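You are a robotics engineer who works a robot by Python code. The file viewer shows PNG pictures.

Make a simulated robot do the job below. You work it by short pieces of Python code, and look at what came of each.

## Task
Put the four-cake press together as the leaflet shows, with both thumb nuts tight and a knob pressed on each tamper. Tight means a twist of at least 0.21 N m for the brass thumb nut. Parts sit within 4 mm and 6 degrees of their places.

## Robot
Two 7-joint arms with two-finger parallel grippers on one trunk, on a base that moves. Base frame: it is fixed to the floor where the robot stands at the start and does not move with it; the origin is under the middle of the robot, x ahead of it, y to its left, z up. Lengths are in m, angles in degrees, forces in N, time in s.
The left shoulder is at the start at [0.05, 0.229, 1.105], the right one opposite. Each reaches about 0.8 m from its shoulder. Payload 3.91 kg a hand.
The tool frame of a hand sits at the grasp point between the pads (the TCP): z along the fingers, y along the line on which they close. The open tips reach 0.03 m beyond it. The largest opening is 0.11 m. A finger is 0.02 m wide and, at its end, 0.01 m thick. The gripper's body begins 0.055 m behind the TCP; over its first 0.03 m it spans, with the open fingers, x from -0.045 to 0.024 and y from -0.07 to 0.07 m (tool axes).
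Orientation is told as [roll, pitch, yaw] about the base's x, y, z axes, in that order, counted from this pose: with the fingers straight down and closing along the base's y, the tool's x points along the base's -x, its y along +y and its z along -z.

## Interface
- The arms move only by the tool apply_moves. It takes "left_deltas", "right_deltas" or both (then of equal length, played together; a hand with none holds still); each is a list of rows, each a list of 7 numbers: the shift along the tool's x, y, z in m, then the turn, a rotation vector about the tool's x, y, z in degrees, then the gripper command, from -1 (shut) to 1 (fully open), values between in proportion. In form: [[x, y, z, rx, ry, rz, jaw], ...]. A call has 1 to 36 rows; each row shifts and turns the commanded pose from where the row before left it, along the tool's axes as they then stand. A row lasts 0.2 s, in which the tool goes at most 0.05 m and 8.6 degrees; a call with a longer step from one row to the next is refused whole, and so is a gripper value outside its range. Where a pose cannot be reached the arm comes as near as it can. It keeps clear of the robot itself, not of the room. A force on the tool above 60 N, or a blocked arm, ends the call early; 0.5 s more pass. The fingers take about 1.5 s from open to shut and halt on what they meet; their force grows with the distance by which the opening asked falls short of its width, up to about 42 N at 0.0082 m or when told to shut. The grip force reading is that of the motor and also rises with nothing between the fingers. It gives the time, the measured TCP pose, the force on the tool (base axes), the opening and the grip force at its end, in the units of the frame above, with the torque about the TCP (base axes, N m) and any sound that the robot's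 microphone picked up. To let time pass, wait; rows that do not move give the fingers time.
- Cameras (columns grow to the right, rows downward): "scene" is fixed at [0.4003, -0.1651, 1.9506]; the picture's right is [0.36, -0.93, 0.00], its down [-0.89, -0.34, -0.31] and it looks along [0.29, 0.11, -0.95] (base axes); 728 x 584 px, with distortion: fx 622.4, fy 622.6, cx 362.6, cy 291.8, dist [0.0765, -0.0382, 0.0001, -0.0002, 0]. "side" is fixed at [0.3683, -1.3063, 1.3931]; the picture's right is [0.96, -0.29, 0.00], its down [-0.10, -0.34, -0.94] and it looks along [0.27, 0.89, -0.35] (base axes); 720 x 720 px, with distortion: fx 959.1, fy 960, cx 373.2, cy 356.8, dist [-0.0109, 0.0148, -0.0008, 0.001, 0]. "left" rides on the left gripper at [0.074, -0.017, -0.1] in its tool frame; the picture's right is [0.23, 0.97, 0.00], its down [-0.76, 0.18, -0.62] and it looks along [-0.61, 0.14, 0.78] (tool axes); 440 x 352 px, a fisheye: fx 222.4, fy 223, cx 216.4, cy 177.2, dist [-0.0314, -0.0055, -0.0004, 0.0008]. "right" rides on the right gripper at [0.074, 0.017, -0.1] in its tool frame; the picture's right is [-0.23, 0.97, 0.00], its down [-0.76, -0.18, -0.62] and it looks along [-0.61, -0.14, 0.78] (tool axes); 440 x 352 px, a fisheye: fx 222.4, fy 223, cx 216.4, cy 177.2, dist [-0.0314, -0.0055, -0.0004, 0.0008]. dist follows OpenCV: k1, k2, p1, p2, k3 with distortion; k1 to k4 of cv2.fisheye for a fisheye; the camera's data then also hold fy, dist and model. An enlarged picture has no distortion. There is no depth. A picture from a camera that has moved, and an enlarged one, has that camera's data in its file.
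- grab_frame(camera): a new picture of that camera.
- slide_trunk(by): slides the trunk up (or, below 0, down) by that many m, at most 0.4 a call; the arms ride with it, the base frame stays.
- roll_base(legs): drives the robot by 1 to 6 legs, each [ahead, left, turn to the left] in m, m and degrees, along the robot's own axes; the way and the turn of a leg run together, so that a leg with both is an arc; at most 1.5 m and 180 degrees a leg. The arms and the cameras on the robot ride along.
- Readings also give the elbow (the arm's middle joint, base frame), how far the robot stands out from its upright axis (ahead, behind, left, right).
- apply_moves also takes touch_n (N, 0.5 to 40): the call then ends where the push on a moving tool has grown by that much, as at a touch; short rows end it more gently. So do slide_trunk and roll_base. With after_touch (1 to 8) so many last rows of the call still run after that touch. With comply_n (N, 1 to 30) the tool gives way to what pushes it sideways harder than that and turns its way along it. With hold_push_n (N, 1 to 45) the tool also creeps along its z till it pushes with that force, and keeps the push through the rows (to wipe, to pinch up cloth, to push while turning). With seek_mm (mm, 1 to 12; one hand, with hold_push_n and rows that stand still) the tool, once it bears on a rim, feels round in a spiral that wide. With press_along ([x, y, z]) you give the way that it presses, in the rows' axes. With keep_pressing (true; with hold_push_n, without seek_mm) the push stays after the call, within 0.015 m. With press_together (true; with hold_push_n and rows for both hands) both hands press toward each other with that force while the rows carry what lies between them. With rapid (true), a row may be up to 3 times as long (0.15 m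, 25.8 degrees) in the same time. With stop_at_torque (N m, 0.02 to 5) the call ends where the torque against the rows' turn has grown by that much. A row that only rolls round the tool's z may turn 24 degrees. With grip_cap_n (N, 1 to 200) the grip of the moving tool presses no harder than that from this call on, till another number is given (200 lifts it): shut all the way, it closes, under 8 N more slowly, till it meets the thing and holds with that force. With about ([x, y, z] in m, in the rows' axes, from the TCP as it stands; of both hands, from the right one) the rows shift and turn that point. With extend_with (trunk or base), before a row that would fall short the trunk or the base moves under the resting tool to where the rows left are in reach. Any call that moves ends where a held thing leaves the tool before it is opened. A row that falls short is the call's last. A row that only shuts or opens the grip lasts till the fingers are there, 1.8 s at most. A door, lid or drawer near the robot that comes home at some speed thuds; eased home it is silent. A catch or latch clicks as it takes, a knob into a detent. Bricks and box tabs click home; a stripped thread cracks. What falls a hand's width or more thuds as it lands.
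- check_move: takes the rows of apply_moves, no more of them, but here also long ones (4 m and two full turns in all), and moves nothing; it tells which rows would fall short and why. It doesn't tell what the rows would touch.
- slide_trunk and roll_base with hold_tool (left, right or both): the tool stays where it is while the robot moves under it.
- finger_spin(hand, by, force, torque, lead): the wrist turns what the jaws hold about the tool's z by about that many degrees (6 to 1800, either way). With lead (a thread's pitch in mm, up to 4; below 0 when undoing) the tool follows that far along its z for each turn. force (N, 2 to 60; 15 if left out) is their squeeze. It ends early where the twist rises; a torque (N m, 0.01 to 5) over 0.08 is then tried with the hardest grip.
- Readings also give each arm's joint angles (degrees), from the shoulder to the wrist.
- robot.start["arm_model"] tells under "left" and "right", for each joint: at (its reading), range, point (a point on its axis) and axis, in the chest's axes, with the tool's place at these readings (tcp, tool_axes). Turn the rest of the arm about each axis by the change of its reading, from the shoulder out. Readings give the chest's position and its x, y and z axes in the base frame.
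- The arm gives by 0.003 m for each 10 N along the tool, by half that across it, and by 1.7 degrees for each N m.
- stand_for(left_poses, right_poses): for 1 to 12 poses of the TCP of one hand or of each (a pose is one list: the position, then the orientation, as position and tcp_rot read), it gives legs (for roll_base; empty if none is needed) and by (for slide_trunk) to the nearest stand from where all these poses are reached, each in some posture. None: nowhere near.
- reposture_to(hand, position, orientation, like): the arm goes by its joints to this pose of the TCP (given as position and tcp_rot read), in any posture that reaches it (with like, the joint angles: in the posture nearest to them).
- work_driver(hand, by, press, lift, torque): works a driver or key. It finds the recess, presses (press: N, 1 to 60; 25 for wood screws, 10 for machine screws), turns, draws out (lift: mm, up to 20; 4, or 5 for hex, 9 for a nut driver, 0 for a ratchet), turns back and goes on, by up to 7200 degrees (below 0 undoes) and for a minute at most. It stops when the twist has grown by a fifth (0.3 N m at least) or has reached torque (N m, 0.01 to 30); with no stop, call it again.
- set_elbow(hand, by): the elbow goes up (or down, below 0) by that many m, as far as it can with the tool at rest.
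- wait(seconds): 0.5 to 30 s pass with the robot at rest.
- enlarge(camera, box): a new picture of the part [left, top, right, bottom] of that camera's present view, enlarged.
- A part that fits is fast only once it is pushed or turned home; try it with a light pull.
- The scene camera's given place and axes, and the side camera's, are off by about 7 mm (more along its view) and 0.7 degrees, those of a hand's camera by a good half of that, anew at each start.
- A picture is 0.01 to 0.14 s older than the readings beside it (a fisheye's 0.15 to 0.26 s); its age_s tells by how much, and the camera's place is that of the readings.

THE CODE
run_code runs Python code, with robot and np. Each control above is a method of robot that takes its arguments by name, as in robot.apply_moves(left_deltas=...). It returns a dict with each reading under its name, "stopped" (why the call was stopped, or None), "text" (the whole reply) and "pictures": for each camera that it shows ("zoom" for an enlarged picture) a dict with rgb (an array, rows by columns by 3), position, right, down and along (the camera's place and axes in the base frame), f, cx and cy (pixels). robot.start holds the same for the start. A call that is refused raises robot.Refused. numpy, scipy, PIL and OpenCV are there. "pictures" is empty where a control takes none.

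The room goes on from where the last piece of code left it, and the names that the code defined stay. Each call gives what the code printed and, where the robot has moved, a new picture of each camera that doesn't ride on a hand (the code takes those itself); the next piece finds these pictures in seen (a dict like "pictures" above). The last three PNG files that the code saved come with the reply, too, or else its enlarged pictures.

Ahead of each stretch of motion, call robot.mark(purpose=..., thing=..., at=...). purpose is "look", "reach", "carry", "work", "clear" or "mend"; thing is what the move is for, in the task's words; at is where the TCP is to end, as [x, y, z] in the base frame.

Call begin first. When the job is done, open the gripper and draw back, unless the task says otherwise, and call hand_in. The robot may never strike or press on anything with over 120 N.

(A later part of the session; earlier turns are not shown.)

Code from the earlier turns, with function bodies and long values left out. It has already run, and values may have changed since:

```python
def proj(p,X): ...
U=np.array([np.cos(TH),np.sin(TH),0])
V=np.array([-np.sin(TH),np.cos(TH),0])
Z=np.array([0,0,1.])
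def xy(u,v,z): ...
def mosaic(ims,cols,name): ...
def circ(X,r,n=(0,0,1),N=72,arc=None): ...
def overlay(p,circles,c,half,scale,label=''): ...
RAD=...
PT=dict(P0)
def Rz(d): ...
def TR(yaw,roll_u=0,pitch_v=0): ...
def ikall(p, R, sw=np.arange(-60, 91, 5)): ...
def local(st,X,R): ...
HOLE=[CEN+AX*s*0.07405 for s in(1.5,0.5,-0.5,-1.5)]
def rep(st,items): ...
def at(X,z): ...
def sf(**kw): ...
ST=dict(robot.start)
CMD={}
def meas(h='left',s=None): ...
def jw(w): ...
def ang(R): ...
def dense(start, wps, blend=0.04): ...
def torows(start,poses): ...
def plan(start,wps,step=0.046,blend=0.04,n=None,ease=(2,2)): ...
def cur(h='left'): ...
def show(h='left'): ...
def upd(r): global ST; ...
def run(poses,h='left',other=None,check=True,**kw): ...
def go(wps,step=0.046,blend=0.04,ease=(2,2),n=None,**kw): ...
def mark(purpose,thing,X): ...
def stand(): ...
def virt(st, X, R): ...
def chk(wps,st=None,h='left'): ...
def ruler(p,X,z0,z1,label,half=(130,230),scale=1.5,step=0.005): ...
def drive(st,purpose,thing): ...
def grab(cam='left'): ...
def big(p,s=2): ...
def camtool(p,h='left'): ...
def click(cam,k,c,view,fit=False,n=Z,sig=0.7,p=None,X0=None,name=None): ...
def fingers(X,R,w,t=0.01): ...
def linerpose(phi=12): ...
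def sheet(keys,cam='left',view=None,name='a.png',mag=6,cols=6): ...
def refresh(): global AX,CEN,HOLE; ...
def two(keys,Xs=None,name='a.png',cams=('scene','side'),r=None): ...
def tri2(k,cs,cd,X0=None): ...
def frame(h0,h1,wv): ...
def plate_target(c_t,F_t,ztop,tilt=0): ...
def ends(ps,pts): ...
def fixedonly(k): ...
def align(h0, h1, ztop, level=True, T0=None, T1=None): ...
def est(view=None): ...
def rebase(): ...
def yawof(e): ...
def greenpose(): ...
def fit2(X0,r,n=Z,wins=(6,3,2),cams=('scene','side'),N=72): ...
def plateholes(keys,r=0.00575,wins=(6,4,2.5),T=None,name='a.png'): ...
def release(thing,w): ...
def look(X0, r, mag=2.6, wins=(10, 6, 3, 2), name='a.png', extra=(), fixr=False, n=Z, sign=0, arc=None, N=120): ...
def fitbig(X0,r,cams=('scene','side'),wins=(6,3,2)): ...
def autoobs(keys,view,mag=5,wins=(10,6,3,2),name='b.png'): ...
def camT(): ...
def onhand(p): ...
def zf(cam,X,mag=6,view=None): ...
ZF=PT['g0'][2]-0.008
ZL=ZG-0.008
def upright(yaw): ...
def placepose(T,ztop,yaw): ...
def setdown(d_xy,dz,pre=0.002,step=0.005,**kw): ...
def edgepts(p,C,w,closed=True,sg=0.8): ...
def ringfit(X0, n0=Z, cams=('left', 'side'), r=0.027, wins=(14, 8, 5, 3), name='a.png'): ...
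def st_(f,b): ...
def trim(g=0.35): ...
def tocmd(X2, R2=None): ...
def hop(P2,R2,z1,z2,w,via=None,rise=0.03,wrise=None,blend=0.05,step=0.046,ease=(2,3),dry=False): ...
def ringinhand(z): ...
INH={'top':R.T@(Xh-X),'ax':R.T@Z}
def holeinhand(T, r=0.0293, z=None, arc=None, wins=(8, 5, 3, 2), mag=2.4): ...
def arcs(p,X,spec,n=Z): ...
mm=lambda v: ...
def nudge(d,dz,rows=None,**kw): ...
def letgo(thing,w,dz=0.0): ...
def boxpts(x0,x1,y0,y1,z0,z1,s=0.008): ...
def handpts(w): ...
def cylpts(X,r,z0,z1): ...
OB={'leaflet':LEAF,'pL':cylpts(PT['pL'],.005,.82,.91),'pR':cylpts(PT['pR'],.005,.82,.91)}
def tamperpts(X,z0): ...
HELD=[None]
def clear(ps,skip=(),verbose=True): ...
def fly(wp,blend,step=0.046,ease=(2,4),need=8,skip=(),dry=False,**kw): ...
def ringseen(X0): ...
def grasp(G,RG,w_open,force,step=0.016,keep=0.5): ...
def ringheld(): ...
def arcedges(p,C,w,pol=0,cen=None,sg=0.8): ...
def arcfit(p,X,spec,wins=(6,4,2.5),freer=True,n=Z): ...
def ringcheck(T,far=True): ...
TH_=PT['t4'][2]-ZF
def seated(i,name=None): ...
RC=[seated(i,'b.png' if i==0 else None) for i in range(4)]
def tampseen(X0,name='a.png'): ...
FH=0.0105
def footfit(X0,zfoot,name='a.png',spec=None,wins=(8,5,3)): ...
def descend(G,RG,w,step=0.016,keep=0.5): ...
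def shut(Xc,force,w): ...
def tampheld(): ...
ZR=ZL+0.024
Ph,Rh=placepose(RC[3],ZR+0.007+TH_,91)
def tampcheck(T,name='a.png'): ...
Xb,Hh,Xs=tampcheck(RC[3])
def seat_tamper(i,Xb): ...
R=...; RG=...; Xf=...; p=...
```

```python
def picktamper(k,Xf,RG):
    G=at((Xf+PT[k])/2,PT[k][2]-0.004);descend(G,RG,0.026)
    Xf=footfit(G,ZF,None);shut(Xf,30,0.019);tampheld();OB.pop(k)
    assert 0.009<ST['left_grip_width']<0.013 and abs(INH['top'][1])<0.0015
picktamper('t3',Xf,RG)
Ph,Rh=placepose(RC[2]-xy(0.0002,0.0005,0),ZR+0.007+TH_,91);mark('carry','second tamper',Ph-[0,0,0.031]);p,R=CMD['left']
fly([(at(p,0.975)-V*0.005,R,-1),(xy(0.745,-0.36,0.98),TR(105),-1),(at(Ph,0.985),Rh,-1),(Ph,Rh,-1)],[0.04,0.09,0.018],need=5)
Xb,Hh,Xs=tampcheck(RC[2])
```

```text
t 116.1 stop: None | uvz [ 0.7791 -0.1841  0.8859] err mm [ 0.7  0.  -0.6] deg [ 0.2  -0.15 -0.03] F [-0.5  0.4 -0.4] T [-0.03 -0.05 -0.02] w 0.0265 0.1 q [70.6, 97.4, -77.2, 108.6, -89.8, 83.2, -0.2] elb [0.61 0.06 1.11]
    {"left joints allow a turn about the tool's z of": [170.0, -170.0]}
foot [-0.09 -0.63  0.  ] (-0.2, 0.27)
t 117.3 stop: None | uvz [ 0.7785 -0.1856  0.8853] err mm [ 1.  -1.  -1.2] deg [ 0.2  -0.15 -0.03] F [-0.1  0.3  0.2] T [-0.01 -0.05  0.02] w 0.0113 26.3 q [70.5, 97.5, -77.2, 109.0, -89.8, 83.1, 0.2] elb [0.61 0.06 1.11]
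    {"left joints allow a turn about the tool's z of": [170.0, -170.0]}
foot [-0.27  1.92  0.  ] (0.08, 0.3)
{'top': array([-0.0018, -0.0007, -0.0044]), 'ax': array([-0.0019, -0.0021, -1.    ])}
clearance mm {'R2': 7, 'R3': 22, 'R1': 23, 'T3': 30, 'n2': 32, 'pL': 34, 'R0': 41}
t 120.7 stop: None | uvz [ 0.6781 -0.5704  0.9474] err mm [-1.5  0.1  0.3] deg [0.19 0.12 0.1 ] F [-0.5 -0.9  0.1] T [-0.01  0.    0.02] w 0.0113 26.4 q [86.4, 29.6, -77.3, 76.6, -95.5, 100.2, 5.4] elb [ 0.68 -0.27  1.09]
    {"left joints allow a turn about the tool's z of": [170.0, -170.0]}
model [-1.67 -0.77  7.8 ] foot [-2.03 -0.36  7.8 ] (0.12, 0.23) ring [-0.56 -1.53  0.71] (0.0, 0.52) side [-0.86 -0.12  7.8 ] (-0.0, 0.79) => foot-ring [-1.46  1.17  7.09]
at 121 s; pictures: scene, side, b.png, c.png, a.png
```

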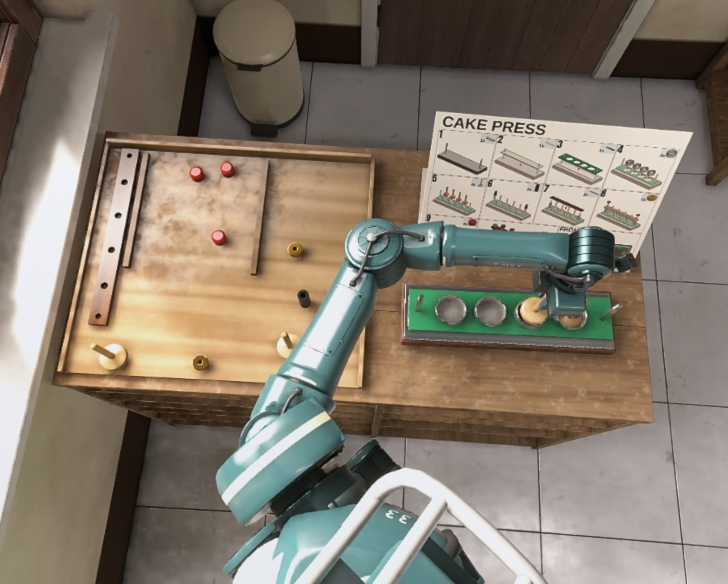

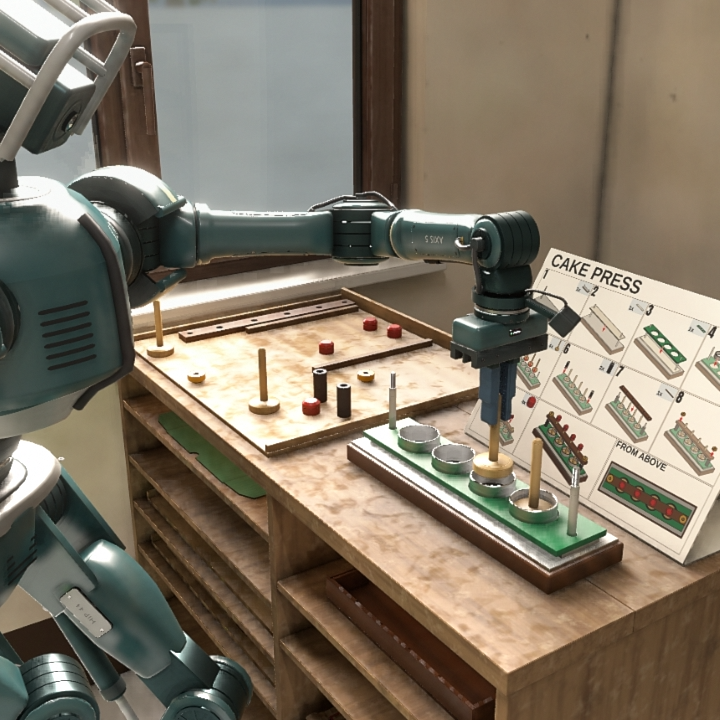

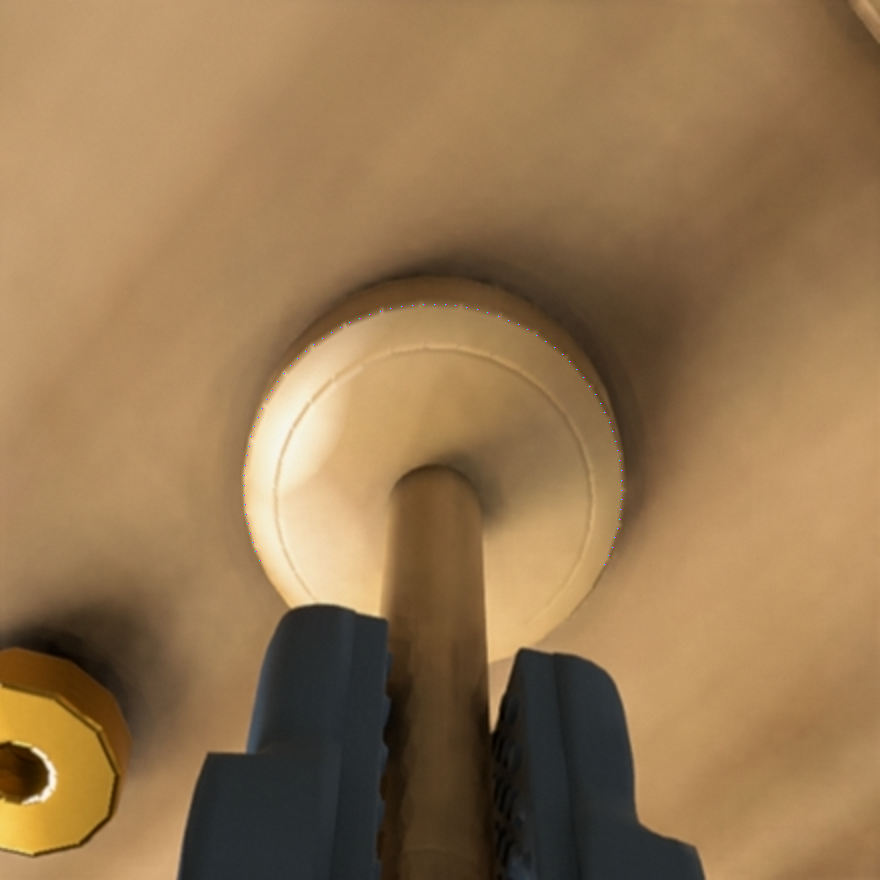

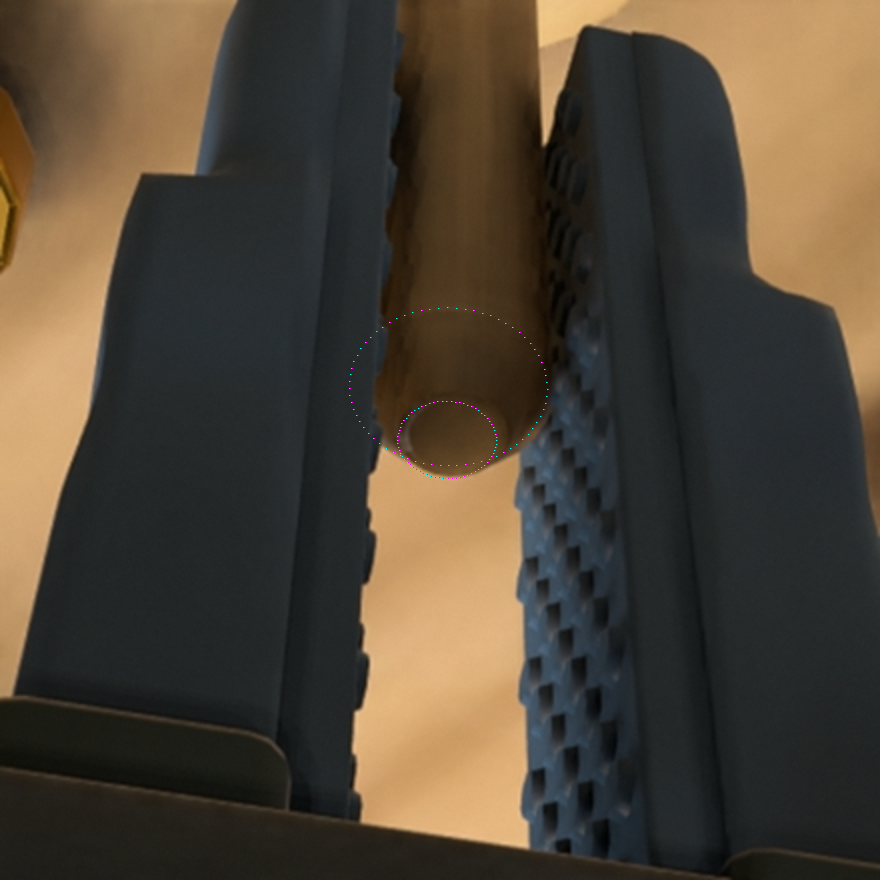

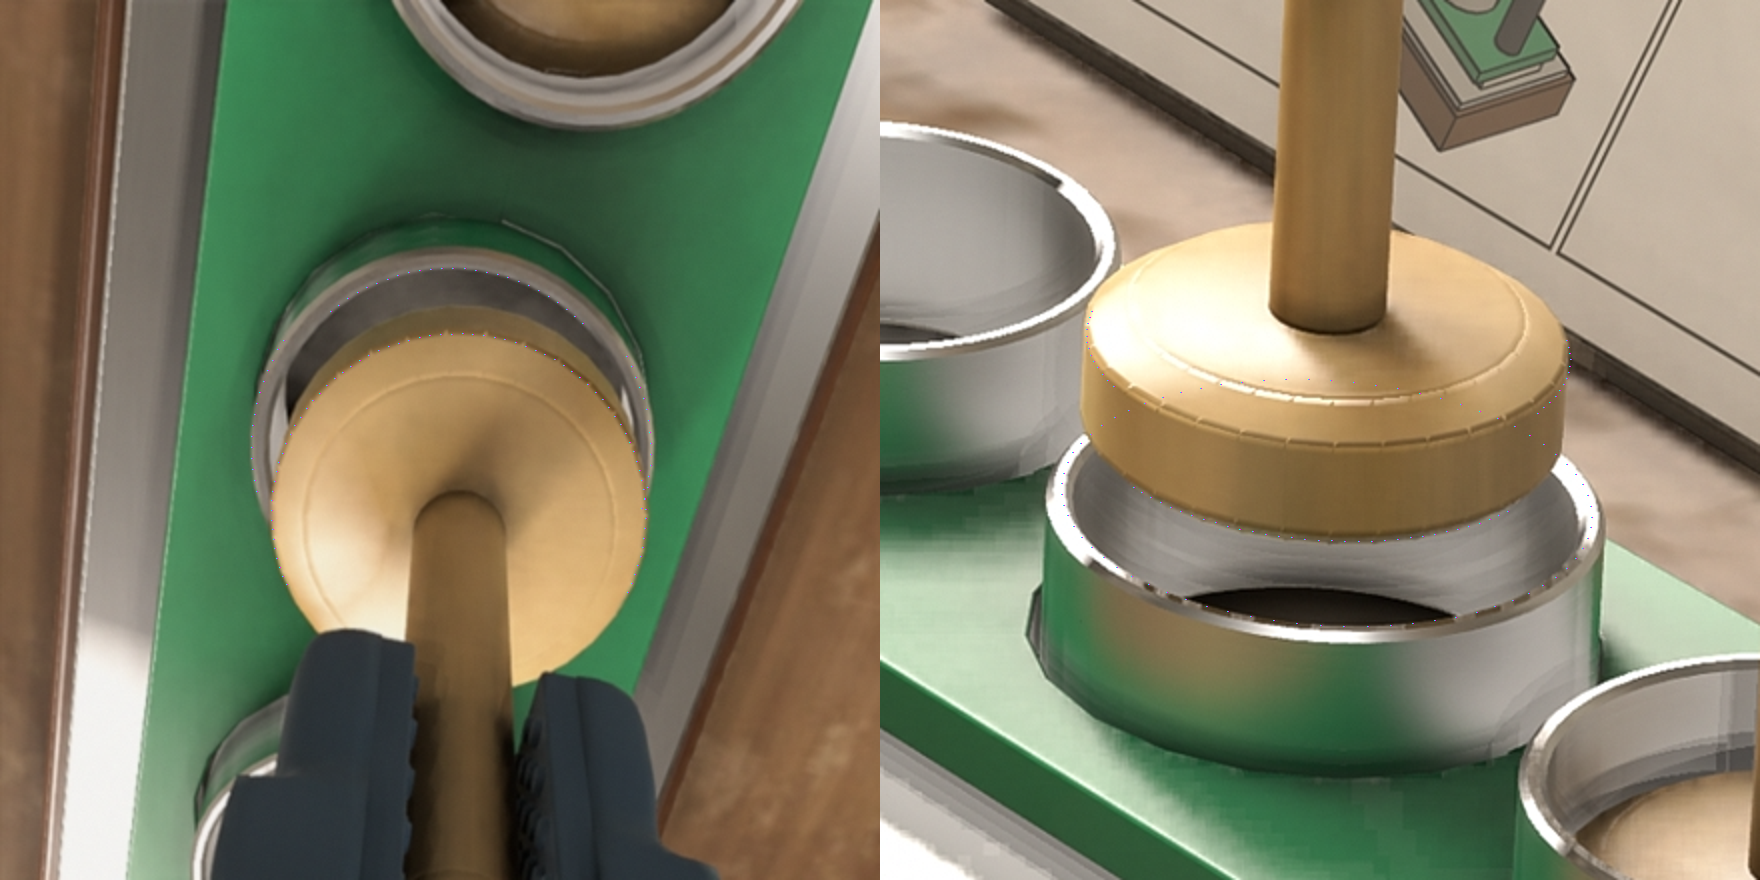

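```python
def tamperin(i,d,Xb):
    nudge(d,-(Xb[2]-ZR)-0.005,rows=[(1,0.15),(1,0.4),(1,0.7),(1,1)])
    Xb,Hh,Xs=tampcheck(RC[i])
    if ST['left_wrist_force'][2]>2.2 or np.linalg.norm((Xb-RC[i])[:2])>0.0025: print('CHECK');return False
    seat_tamper(i,(Xb+Xs)/2);return True
tamperin(2,xy(0.0008,0.0002,0),Xb)
```

```text
t 121.9 stop: None | uvz [ 0.6785 -0.5709  0.9364] err mm [-1.8 -0.7  1.4] deg [0.18 0.22 0.1 ] F [ 0.4 -0.7 -0.5] T [-0.01  0.01 -0.01] w 0.0113 26.7 q [85.3, 29.8, -77.8, 76.6, -96.2, 98.9, 5.2] elb [ 0.68 -0.27  1.08]
    {"left joints allow a turn about the tool's z of": [170.0, -170.0]}
model [-0.85 -1.51 -3.32] foot [-1.13 -1.18 -3.32] (0.12, 0.33) ring [-0.23 -0.07  0.71] (-0.0, 0.68) side [ 0.74  0.79 -3.32] (-0.0, 0.5) => foot-ring [-0.9  -1.11 -4.03]
t 123.0 stop: None | uvz [ 0.6795 -0.5697  0.9162] err mm [-0.2 -0.2  1.6] deg [0.19 0.12 0.1 ] F [-0.   0.2  2.2] T [-0.05 -0.03  0.03] w 0.0113 26.3 q [83.5, 30.2, -78.5, 77.0, -97.3, 96.9, 5.1] elb [ 0.68 -0.27  1.08]
    {"left joints allow a turn about the tool's z of": [170.0, -170.0]}
at 123 s; pictures: scene, side, a.png
```

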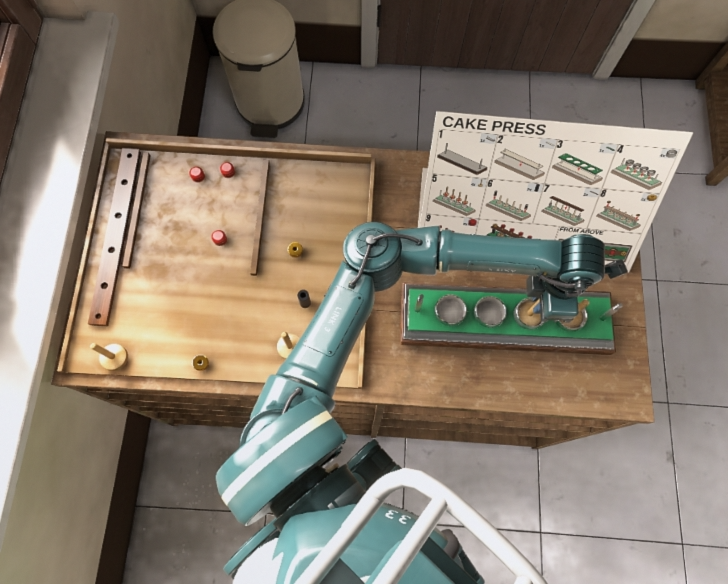

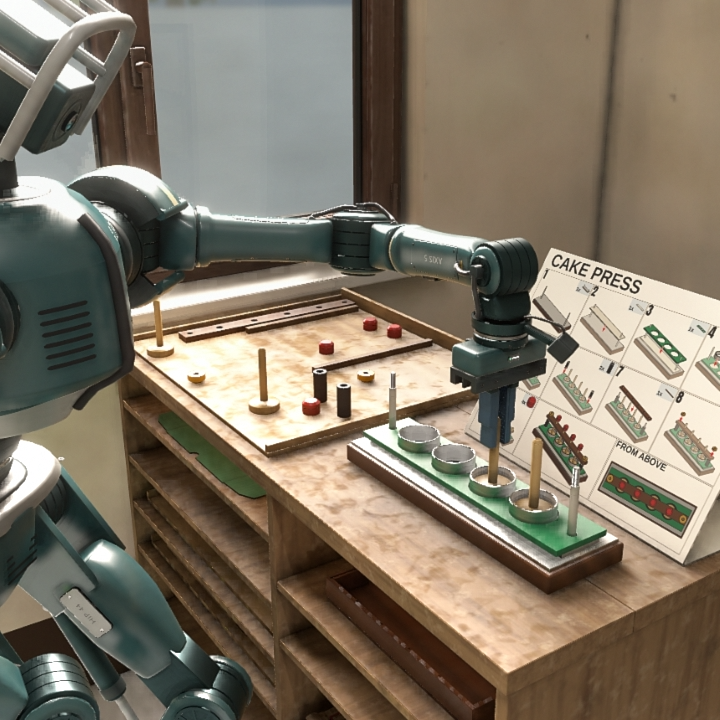

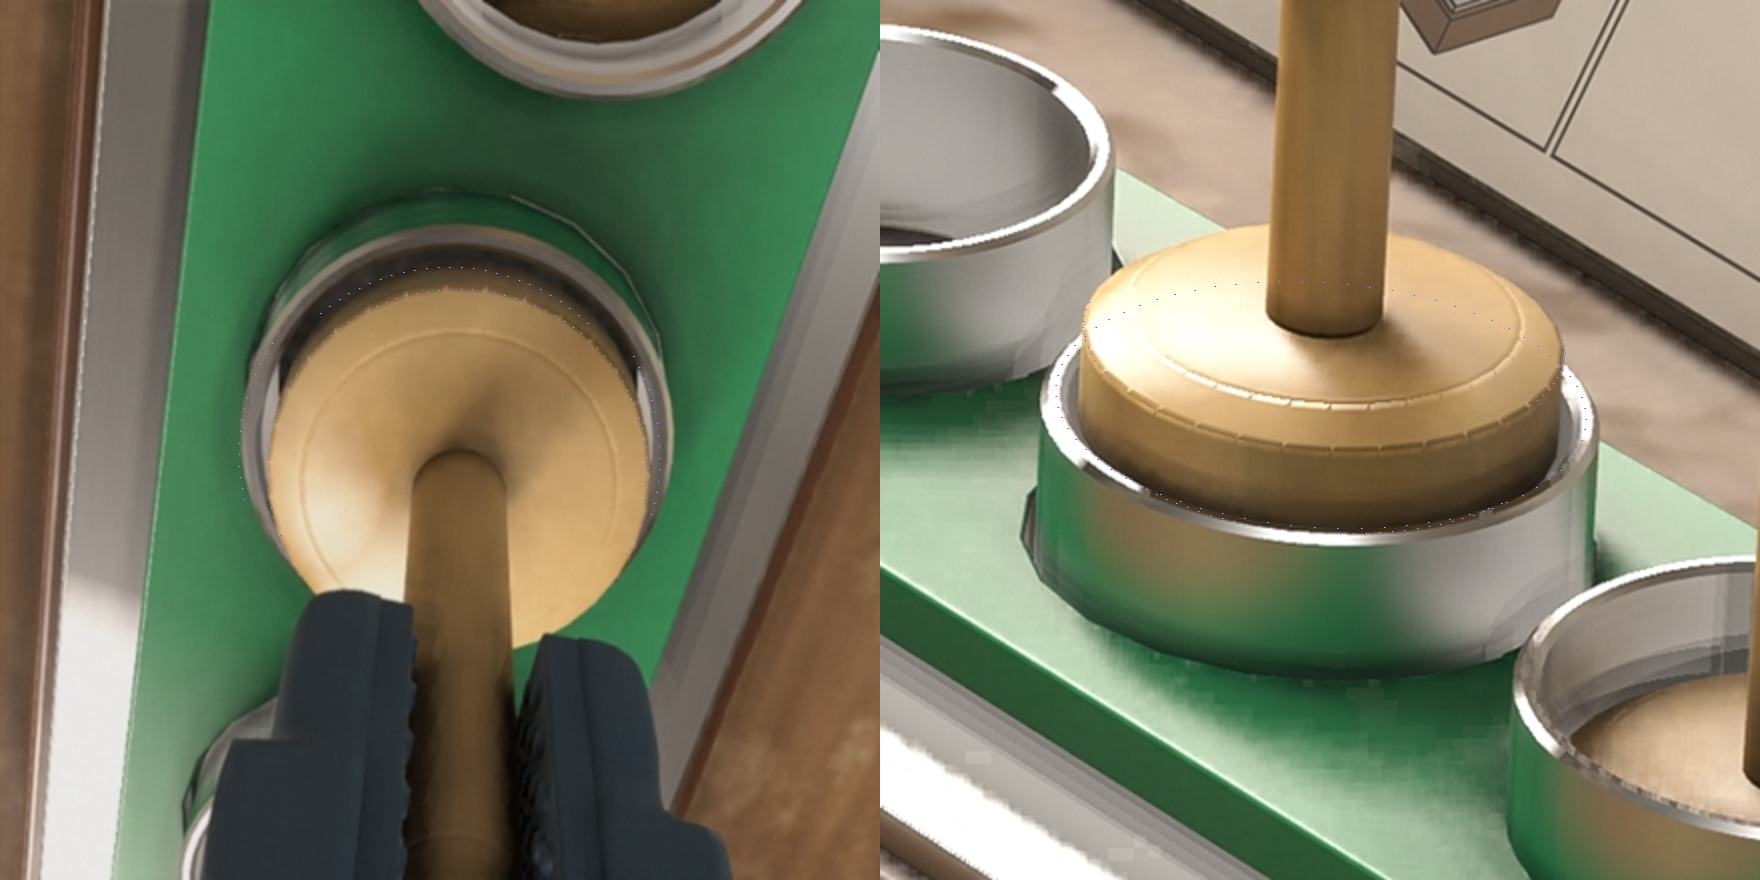

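```python
letgo('second tamper',0.028);HELD[0]=None;OB['T2']=tamperpts(HOLE[2],ZL)
p,R=CMD['left'];j=jw(0.028);P2=xy(0.68,-0.36,0.98);mark('clear','second tamper',P2)
fly([(p+Z*0.04,R,j),(at(p,0.978)+V*0.02,R,j),(P2,TR(100),j)],[0.005,0.015],skip=('T2',),ease=(2,2))
BG=PT['bar0']+(PT['bar5']-PT['bar0'])*(0.085/0.3438)
s1_=[(at(PT['t2'],0.975),TR(125)),(at(PT['t2'],0.886),TR(125)),(at(PT['t2'],0.975),TR(125)),(xy(.60,-.36,.98),TR(100)),(at(HOLE[1],0.985),TR(91)),(at(HOLE[1],0.915),TR(91)),(at(HOLE[1],0.975),TR(91)),(at(PT['t1'],0.975),TR(180)),(at(PT['t1'],0.886),TR(180)),(at(PT['t1'],1.02),TR(180)),(at(HOLE[0],1.03),TR(91)),(at(HOLE[0],0.915),TR(91))]
s2_=[(at(PT['s2'],0.85),TR(120)),(at(PT['s2'],1.0),TR(120)),(at(PT['pR'],1.0),TR(91)),(at(PT['pR'],0.885),TR(91)),(at(PT['pR'],0.98),TR(91)),(at(BG,0.97),TR(180)),(at(BG,0.819),TR(180)),(at(BG,0.99),TR(180)),(xy(.68,-.44,.99),TR(91)),(xy(.68,-.44,.905),TR(91))]
for su,sv_,psi in((0.36,-0.21,-34),(0.35,-0.215,-30),(0.355,-0.22,-32),(0.34,-0.235,-27)):
    o=Rz(psi)[:2,:2]@[.05,.229];C_=(su-o[0],sv_-o[1],psi);print(np.round(C_,3));print('  ',chk(s1_,C_)[:260]);print('  ',chk(s2_,C_)[:260])
```

```text
t 123.5 stop: None | uvz [ 0.6806 -0.5699  0.9149] err mm [ 0.9 -0.4  0.3] deg [0.09 0.12 0.1 ] F [-0.4  0.   0.4] T [ 0.   -0.02  0.01] w 0.028 0.0 q [83.4, 30.3, -78.6, 77.2, -97.4, 96.8, 5.2] elb [ 0.68 -0.27  1.08]
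    {'left_mean force': [0.07, -0.06, 0.72], 'right_mean force': [0.26, -0.14, -0.05], "left joints allow a turn about the tool's z of": [170.0, -170.0]}
clearance mm {'pL': 41, 'R2': 47}
t 125.6 stop: None | uvz [ 0.6807 -0.3589  0.9776] err mm [ 0.7  1.1 -2.4] deg [-0.28 -0.15 -0.3 ] F [ 0.2 -0.3  0.6] T [-0.01  0.   -0.03] w 0.028 0.0 q [83.7, 68.9, -69.7, 116.3, -85.6, 103.6, 15.4] elb [ 0.69 -0.07  1.1 ]
    {"left joints allow a turn about the tool's z of": [180.0, -150.0]}
[  0.19   -0.372 -34.   ]
   every row is in reach
   every row is in reach
[  0.192  -0.388 -30.   ]
   every row is in reach
   every row is in reach
[  0.191  -0.388 -32.   ]
   every row is in reach
   every row is in reach
[  0.191  -0.416 -27.   ]
   every row is in reach
   left hand would fall short: row 7 (row 7: the arm is stretched; short by 0.039 m and 0.0 degrees; another posture of the arm reaches the last pose; with extend_with the robot looks for a place from which the rows are in reach)
at 126 s; pictures: scene, side
```

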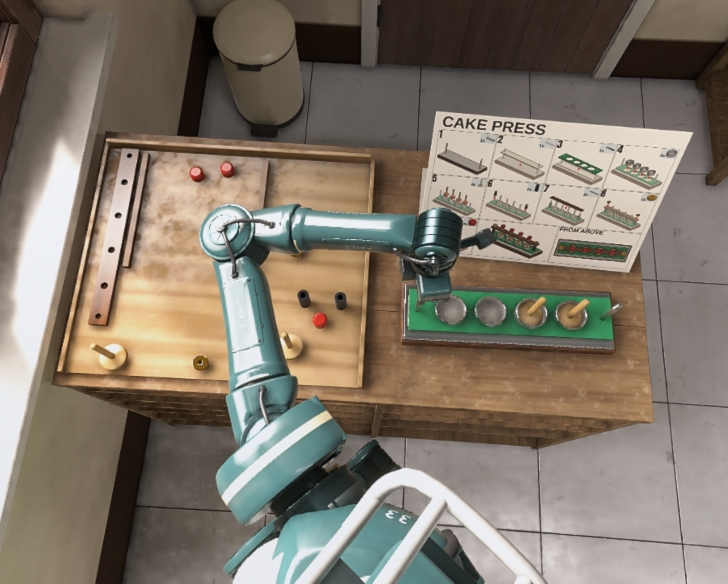

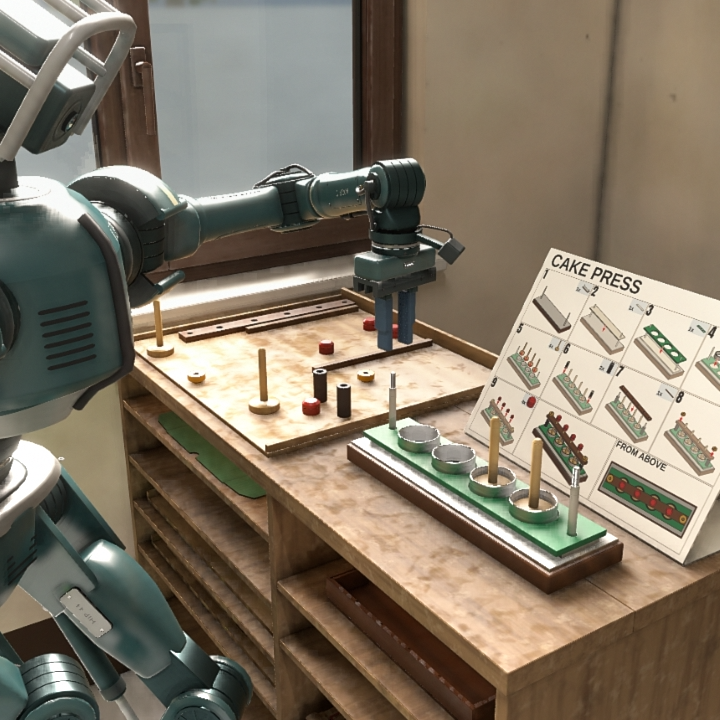

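```python
Cst=(0.19,-0.372,-34)
r=drive(Cst,'reach','third tamper');CMD['left']=est()
s=stand();print('shoulder',np.array(s[:2])+Rz(s[2])[:2,:2]@[.05,.229])
print(chk(s1_)[:300]);print(chk(s2_)[:300])
```

```text
(np.float64(0.18968326111758332), np.float64(-0.37180408880457283), np.float64(-34.21183396682518), np.float64(1.101)) [0.2876, -0.3003, -17.3]
t 127.1 stop: None | uvz [ 0.6875 -0.3347  0.9763] err mm [0. 0. 0.] deg [0. 0. 0.] F [-0.   0.2  0.4] T [-0.03  0.01 -0.02] w 0.028 0.1 q [83.7, 68.8, -69.7, 116.2, -85.7, 103.7, 15.4] elb [ 0.63 -0.05  1.09]
shoulder [ 0.3598 -0.2105]
every row is in reach
every row is in reach
at 127 s; pictures: scene, side
```

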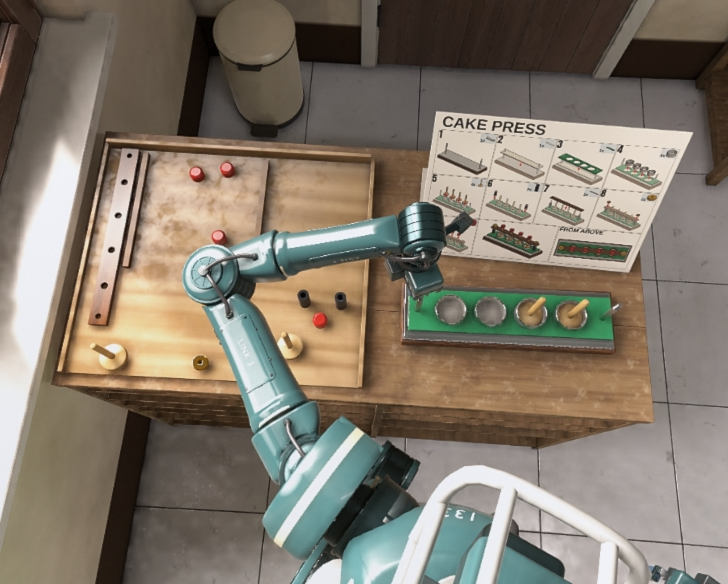

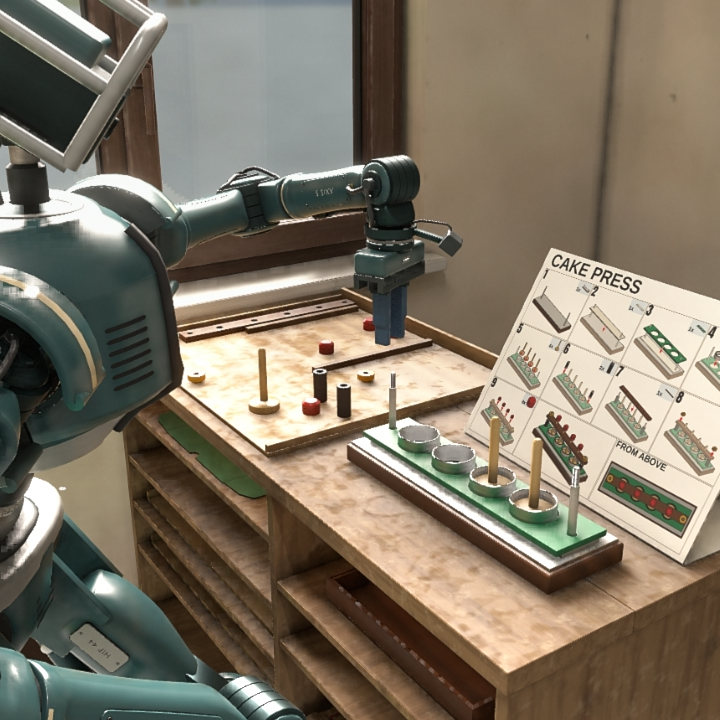

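```python
G=PT['t2']-Z*0.004;RG=TR(125);mark('reach','third tamper',G);j=jw(0.028)
fly([(at(G,0.97)-V*0.01,RG,j),(at(G,0.935),RG,j)],[0.02],step=0.04)
Xf=footfit(PT['t2'],ZF)
RAD['T']=0.0029;TP={'T%d'%i:at(HOLE[i],ZL+TH_) for i in(2,3)};two(list(TP),TP,'b.png',r=0.0029)
```

```text
clearance mm {'t2': 17, 'pL': 38}
t 129.6 stop: None | uvz [ 0.5986 -0.1227  0.9348] err mm [-0.2  0.2 -0.2] deg [ 0.11  0.2  -0.1 ] F [ 0.7  0.1 -0.1] T [-0.    0.02 -0.01] w 0.028 0.0 q [81.8, 121.7, -79.7, 138.2, -84.6, 89.2, -4.1] elb [0.39 0.1  1.13]
    {"left joints allow a turn about the tool's z of": [160.0, -170.0]}
foot [-0.95  0.71  0.  ] (0.02, 0.21)
at 130 s; pictures: scene, side, a.png, b.png
```

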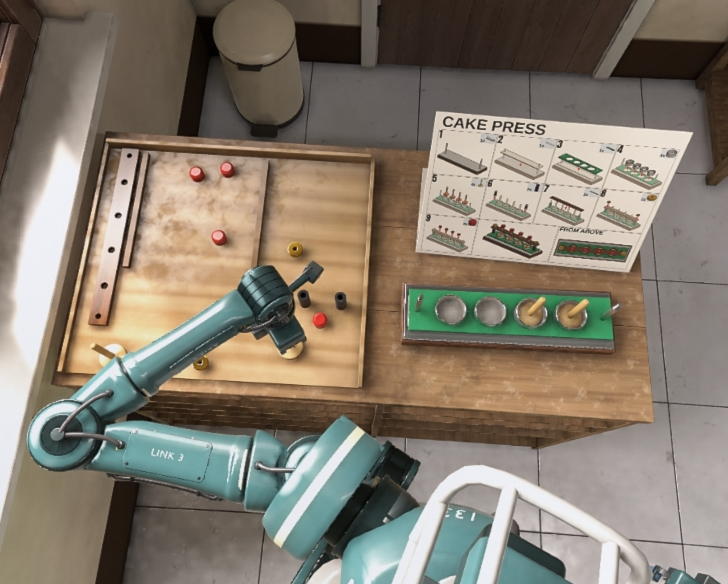

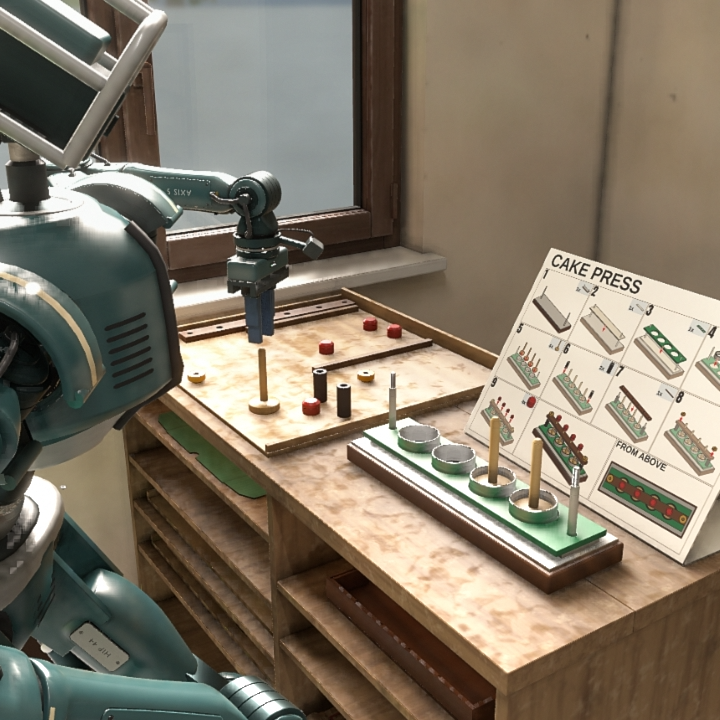

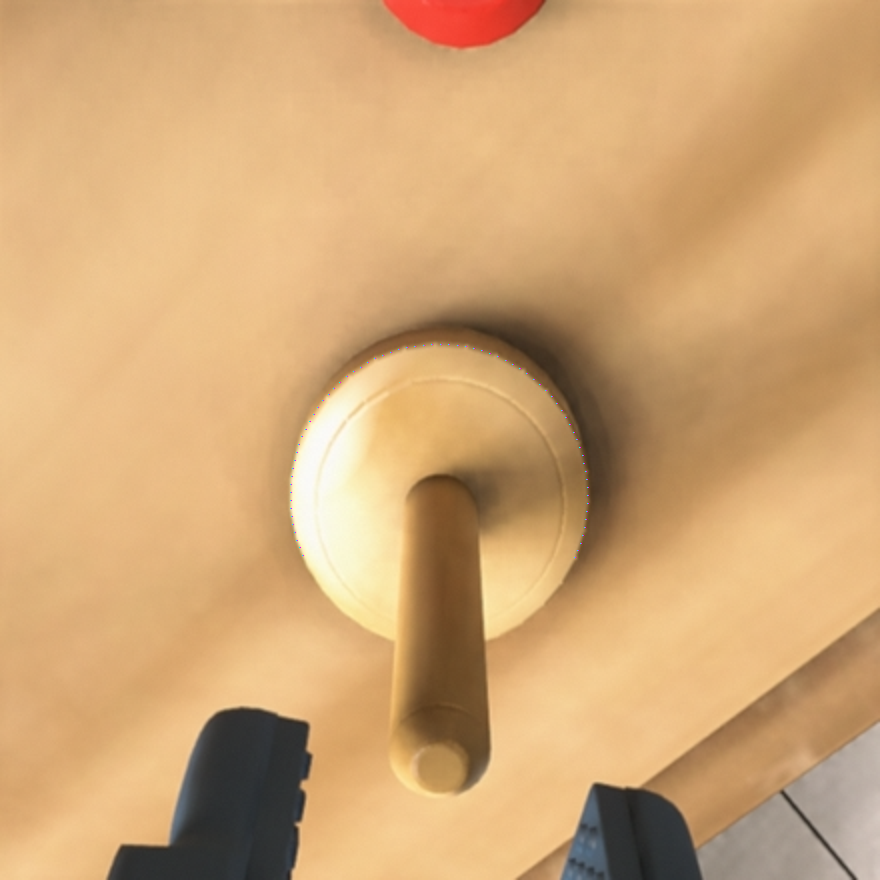

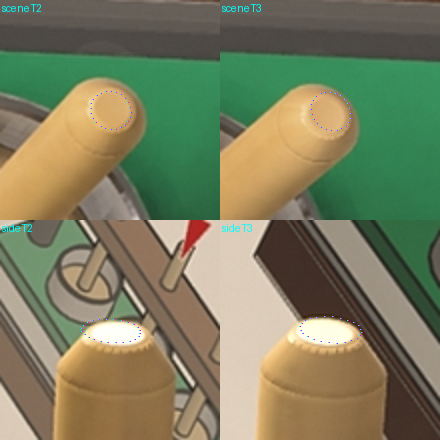

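```python
picktamper('t2',Xf,RG)
Ph,Rh=placepose(RC[1]-xy(0.0002,0.0004,0),ZR+0.007+TH_,91);mark('carry','third tamper',Ph-[0,0,0.031]);p,R=CMD['left']
fly([(at(p,0.975)+U*0.012,R,-1),(xy(0.622,-0.37,0.98),TR(100),-1),(at(Ph,0.985),Rh,-1),(Ph,Rh,-1)],[0.04,0.06,0.018],need=5,step=0.042)
Xb,Hh,Xs=tampcheck(RC[1])
```

```text
t 131.0 stop: None | uvz [ 0.6003 -0.1227  0.8867] err mm [ 1.7 -0.1  0.3] deg [ 0.22 -0.16 -0.05] F [-0.3  0.4  0.7] T [-0.03 -0.01  0.02] w 0.0258 0.0 q [77.1, 121.0, -86.9, 138.4, -91.8, 79.8, -3.1] elb [0.4  0.1  1.13]
    {"left joints allow a turn about the tool's z of": [170.0, -170.0]}
foot [0.95 0.95 0.  ] (-0.06, 0.25)
t 132.2 stop: None | uvz [ 0.5991 -0.1245  0.8875] err mm [ 0.4 -2.1  1.1] deg [ 0.22 -0.16 -0.05] F [ 0.6  0.8 -0.2] T [-0.03  0.02 -0.01] w 0.0107 26.8 q [77.2, 121.1, -86.7, 138.4, -91.6, 80.0, -3.1] elb [0.4  0.1  1.13]
    {"left joints allow a turn about the tool's z of": [170.0, -170.0]}
foot [-0.26  2.24  0.  ] (0.11, 0.23)
{'top': array([-0.002 , -0.0011, -0.0027]), 'ax': array([-0.0006, -0.0045, -1.    ])}
clearance mm {'R1': 7, 'pL': 20, 'R0': 22, 'R2': 24, 'T2': 31, 'k1': 37}
t 135.9 stop: None | uvz [ 0.6775 -0.4945  0.9494] err mm [-0.5  0.6  0.6] deg [-0.03 -0.04  0.1 ] F [-0.5 -0.  -1.1] T [-0.02  0.02  0.  ] w 0.0107 26.7 q [85.8, 40.3, -79.1, 99.2, -92.3, 98.5, 3.8] elb [ 0.67 -0.19  1.1 ]
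    {"left joints allow a turn about the tool's z of": [170.0, -160.0]}
model [-0.41 -0.27  8.38] foot [-0.32 -0.25  8.38] (0.12, 0.31) ring [-0.39 -2.06  0.61] (0.0, 0.38) side [0.91 0.67 8.38] (0.0, 0.91) => foot-ring [0.07 1.81 7.77]
at 136 s; pictures: scene, side, b.png, c.png, a.png
```

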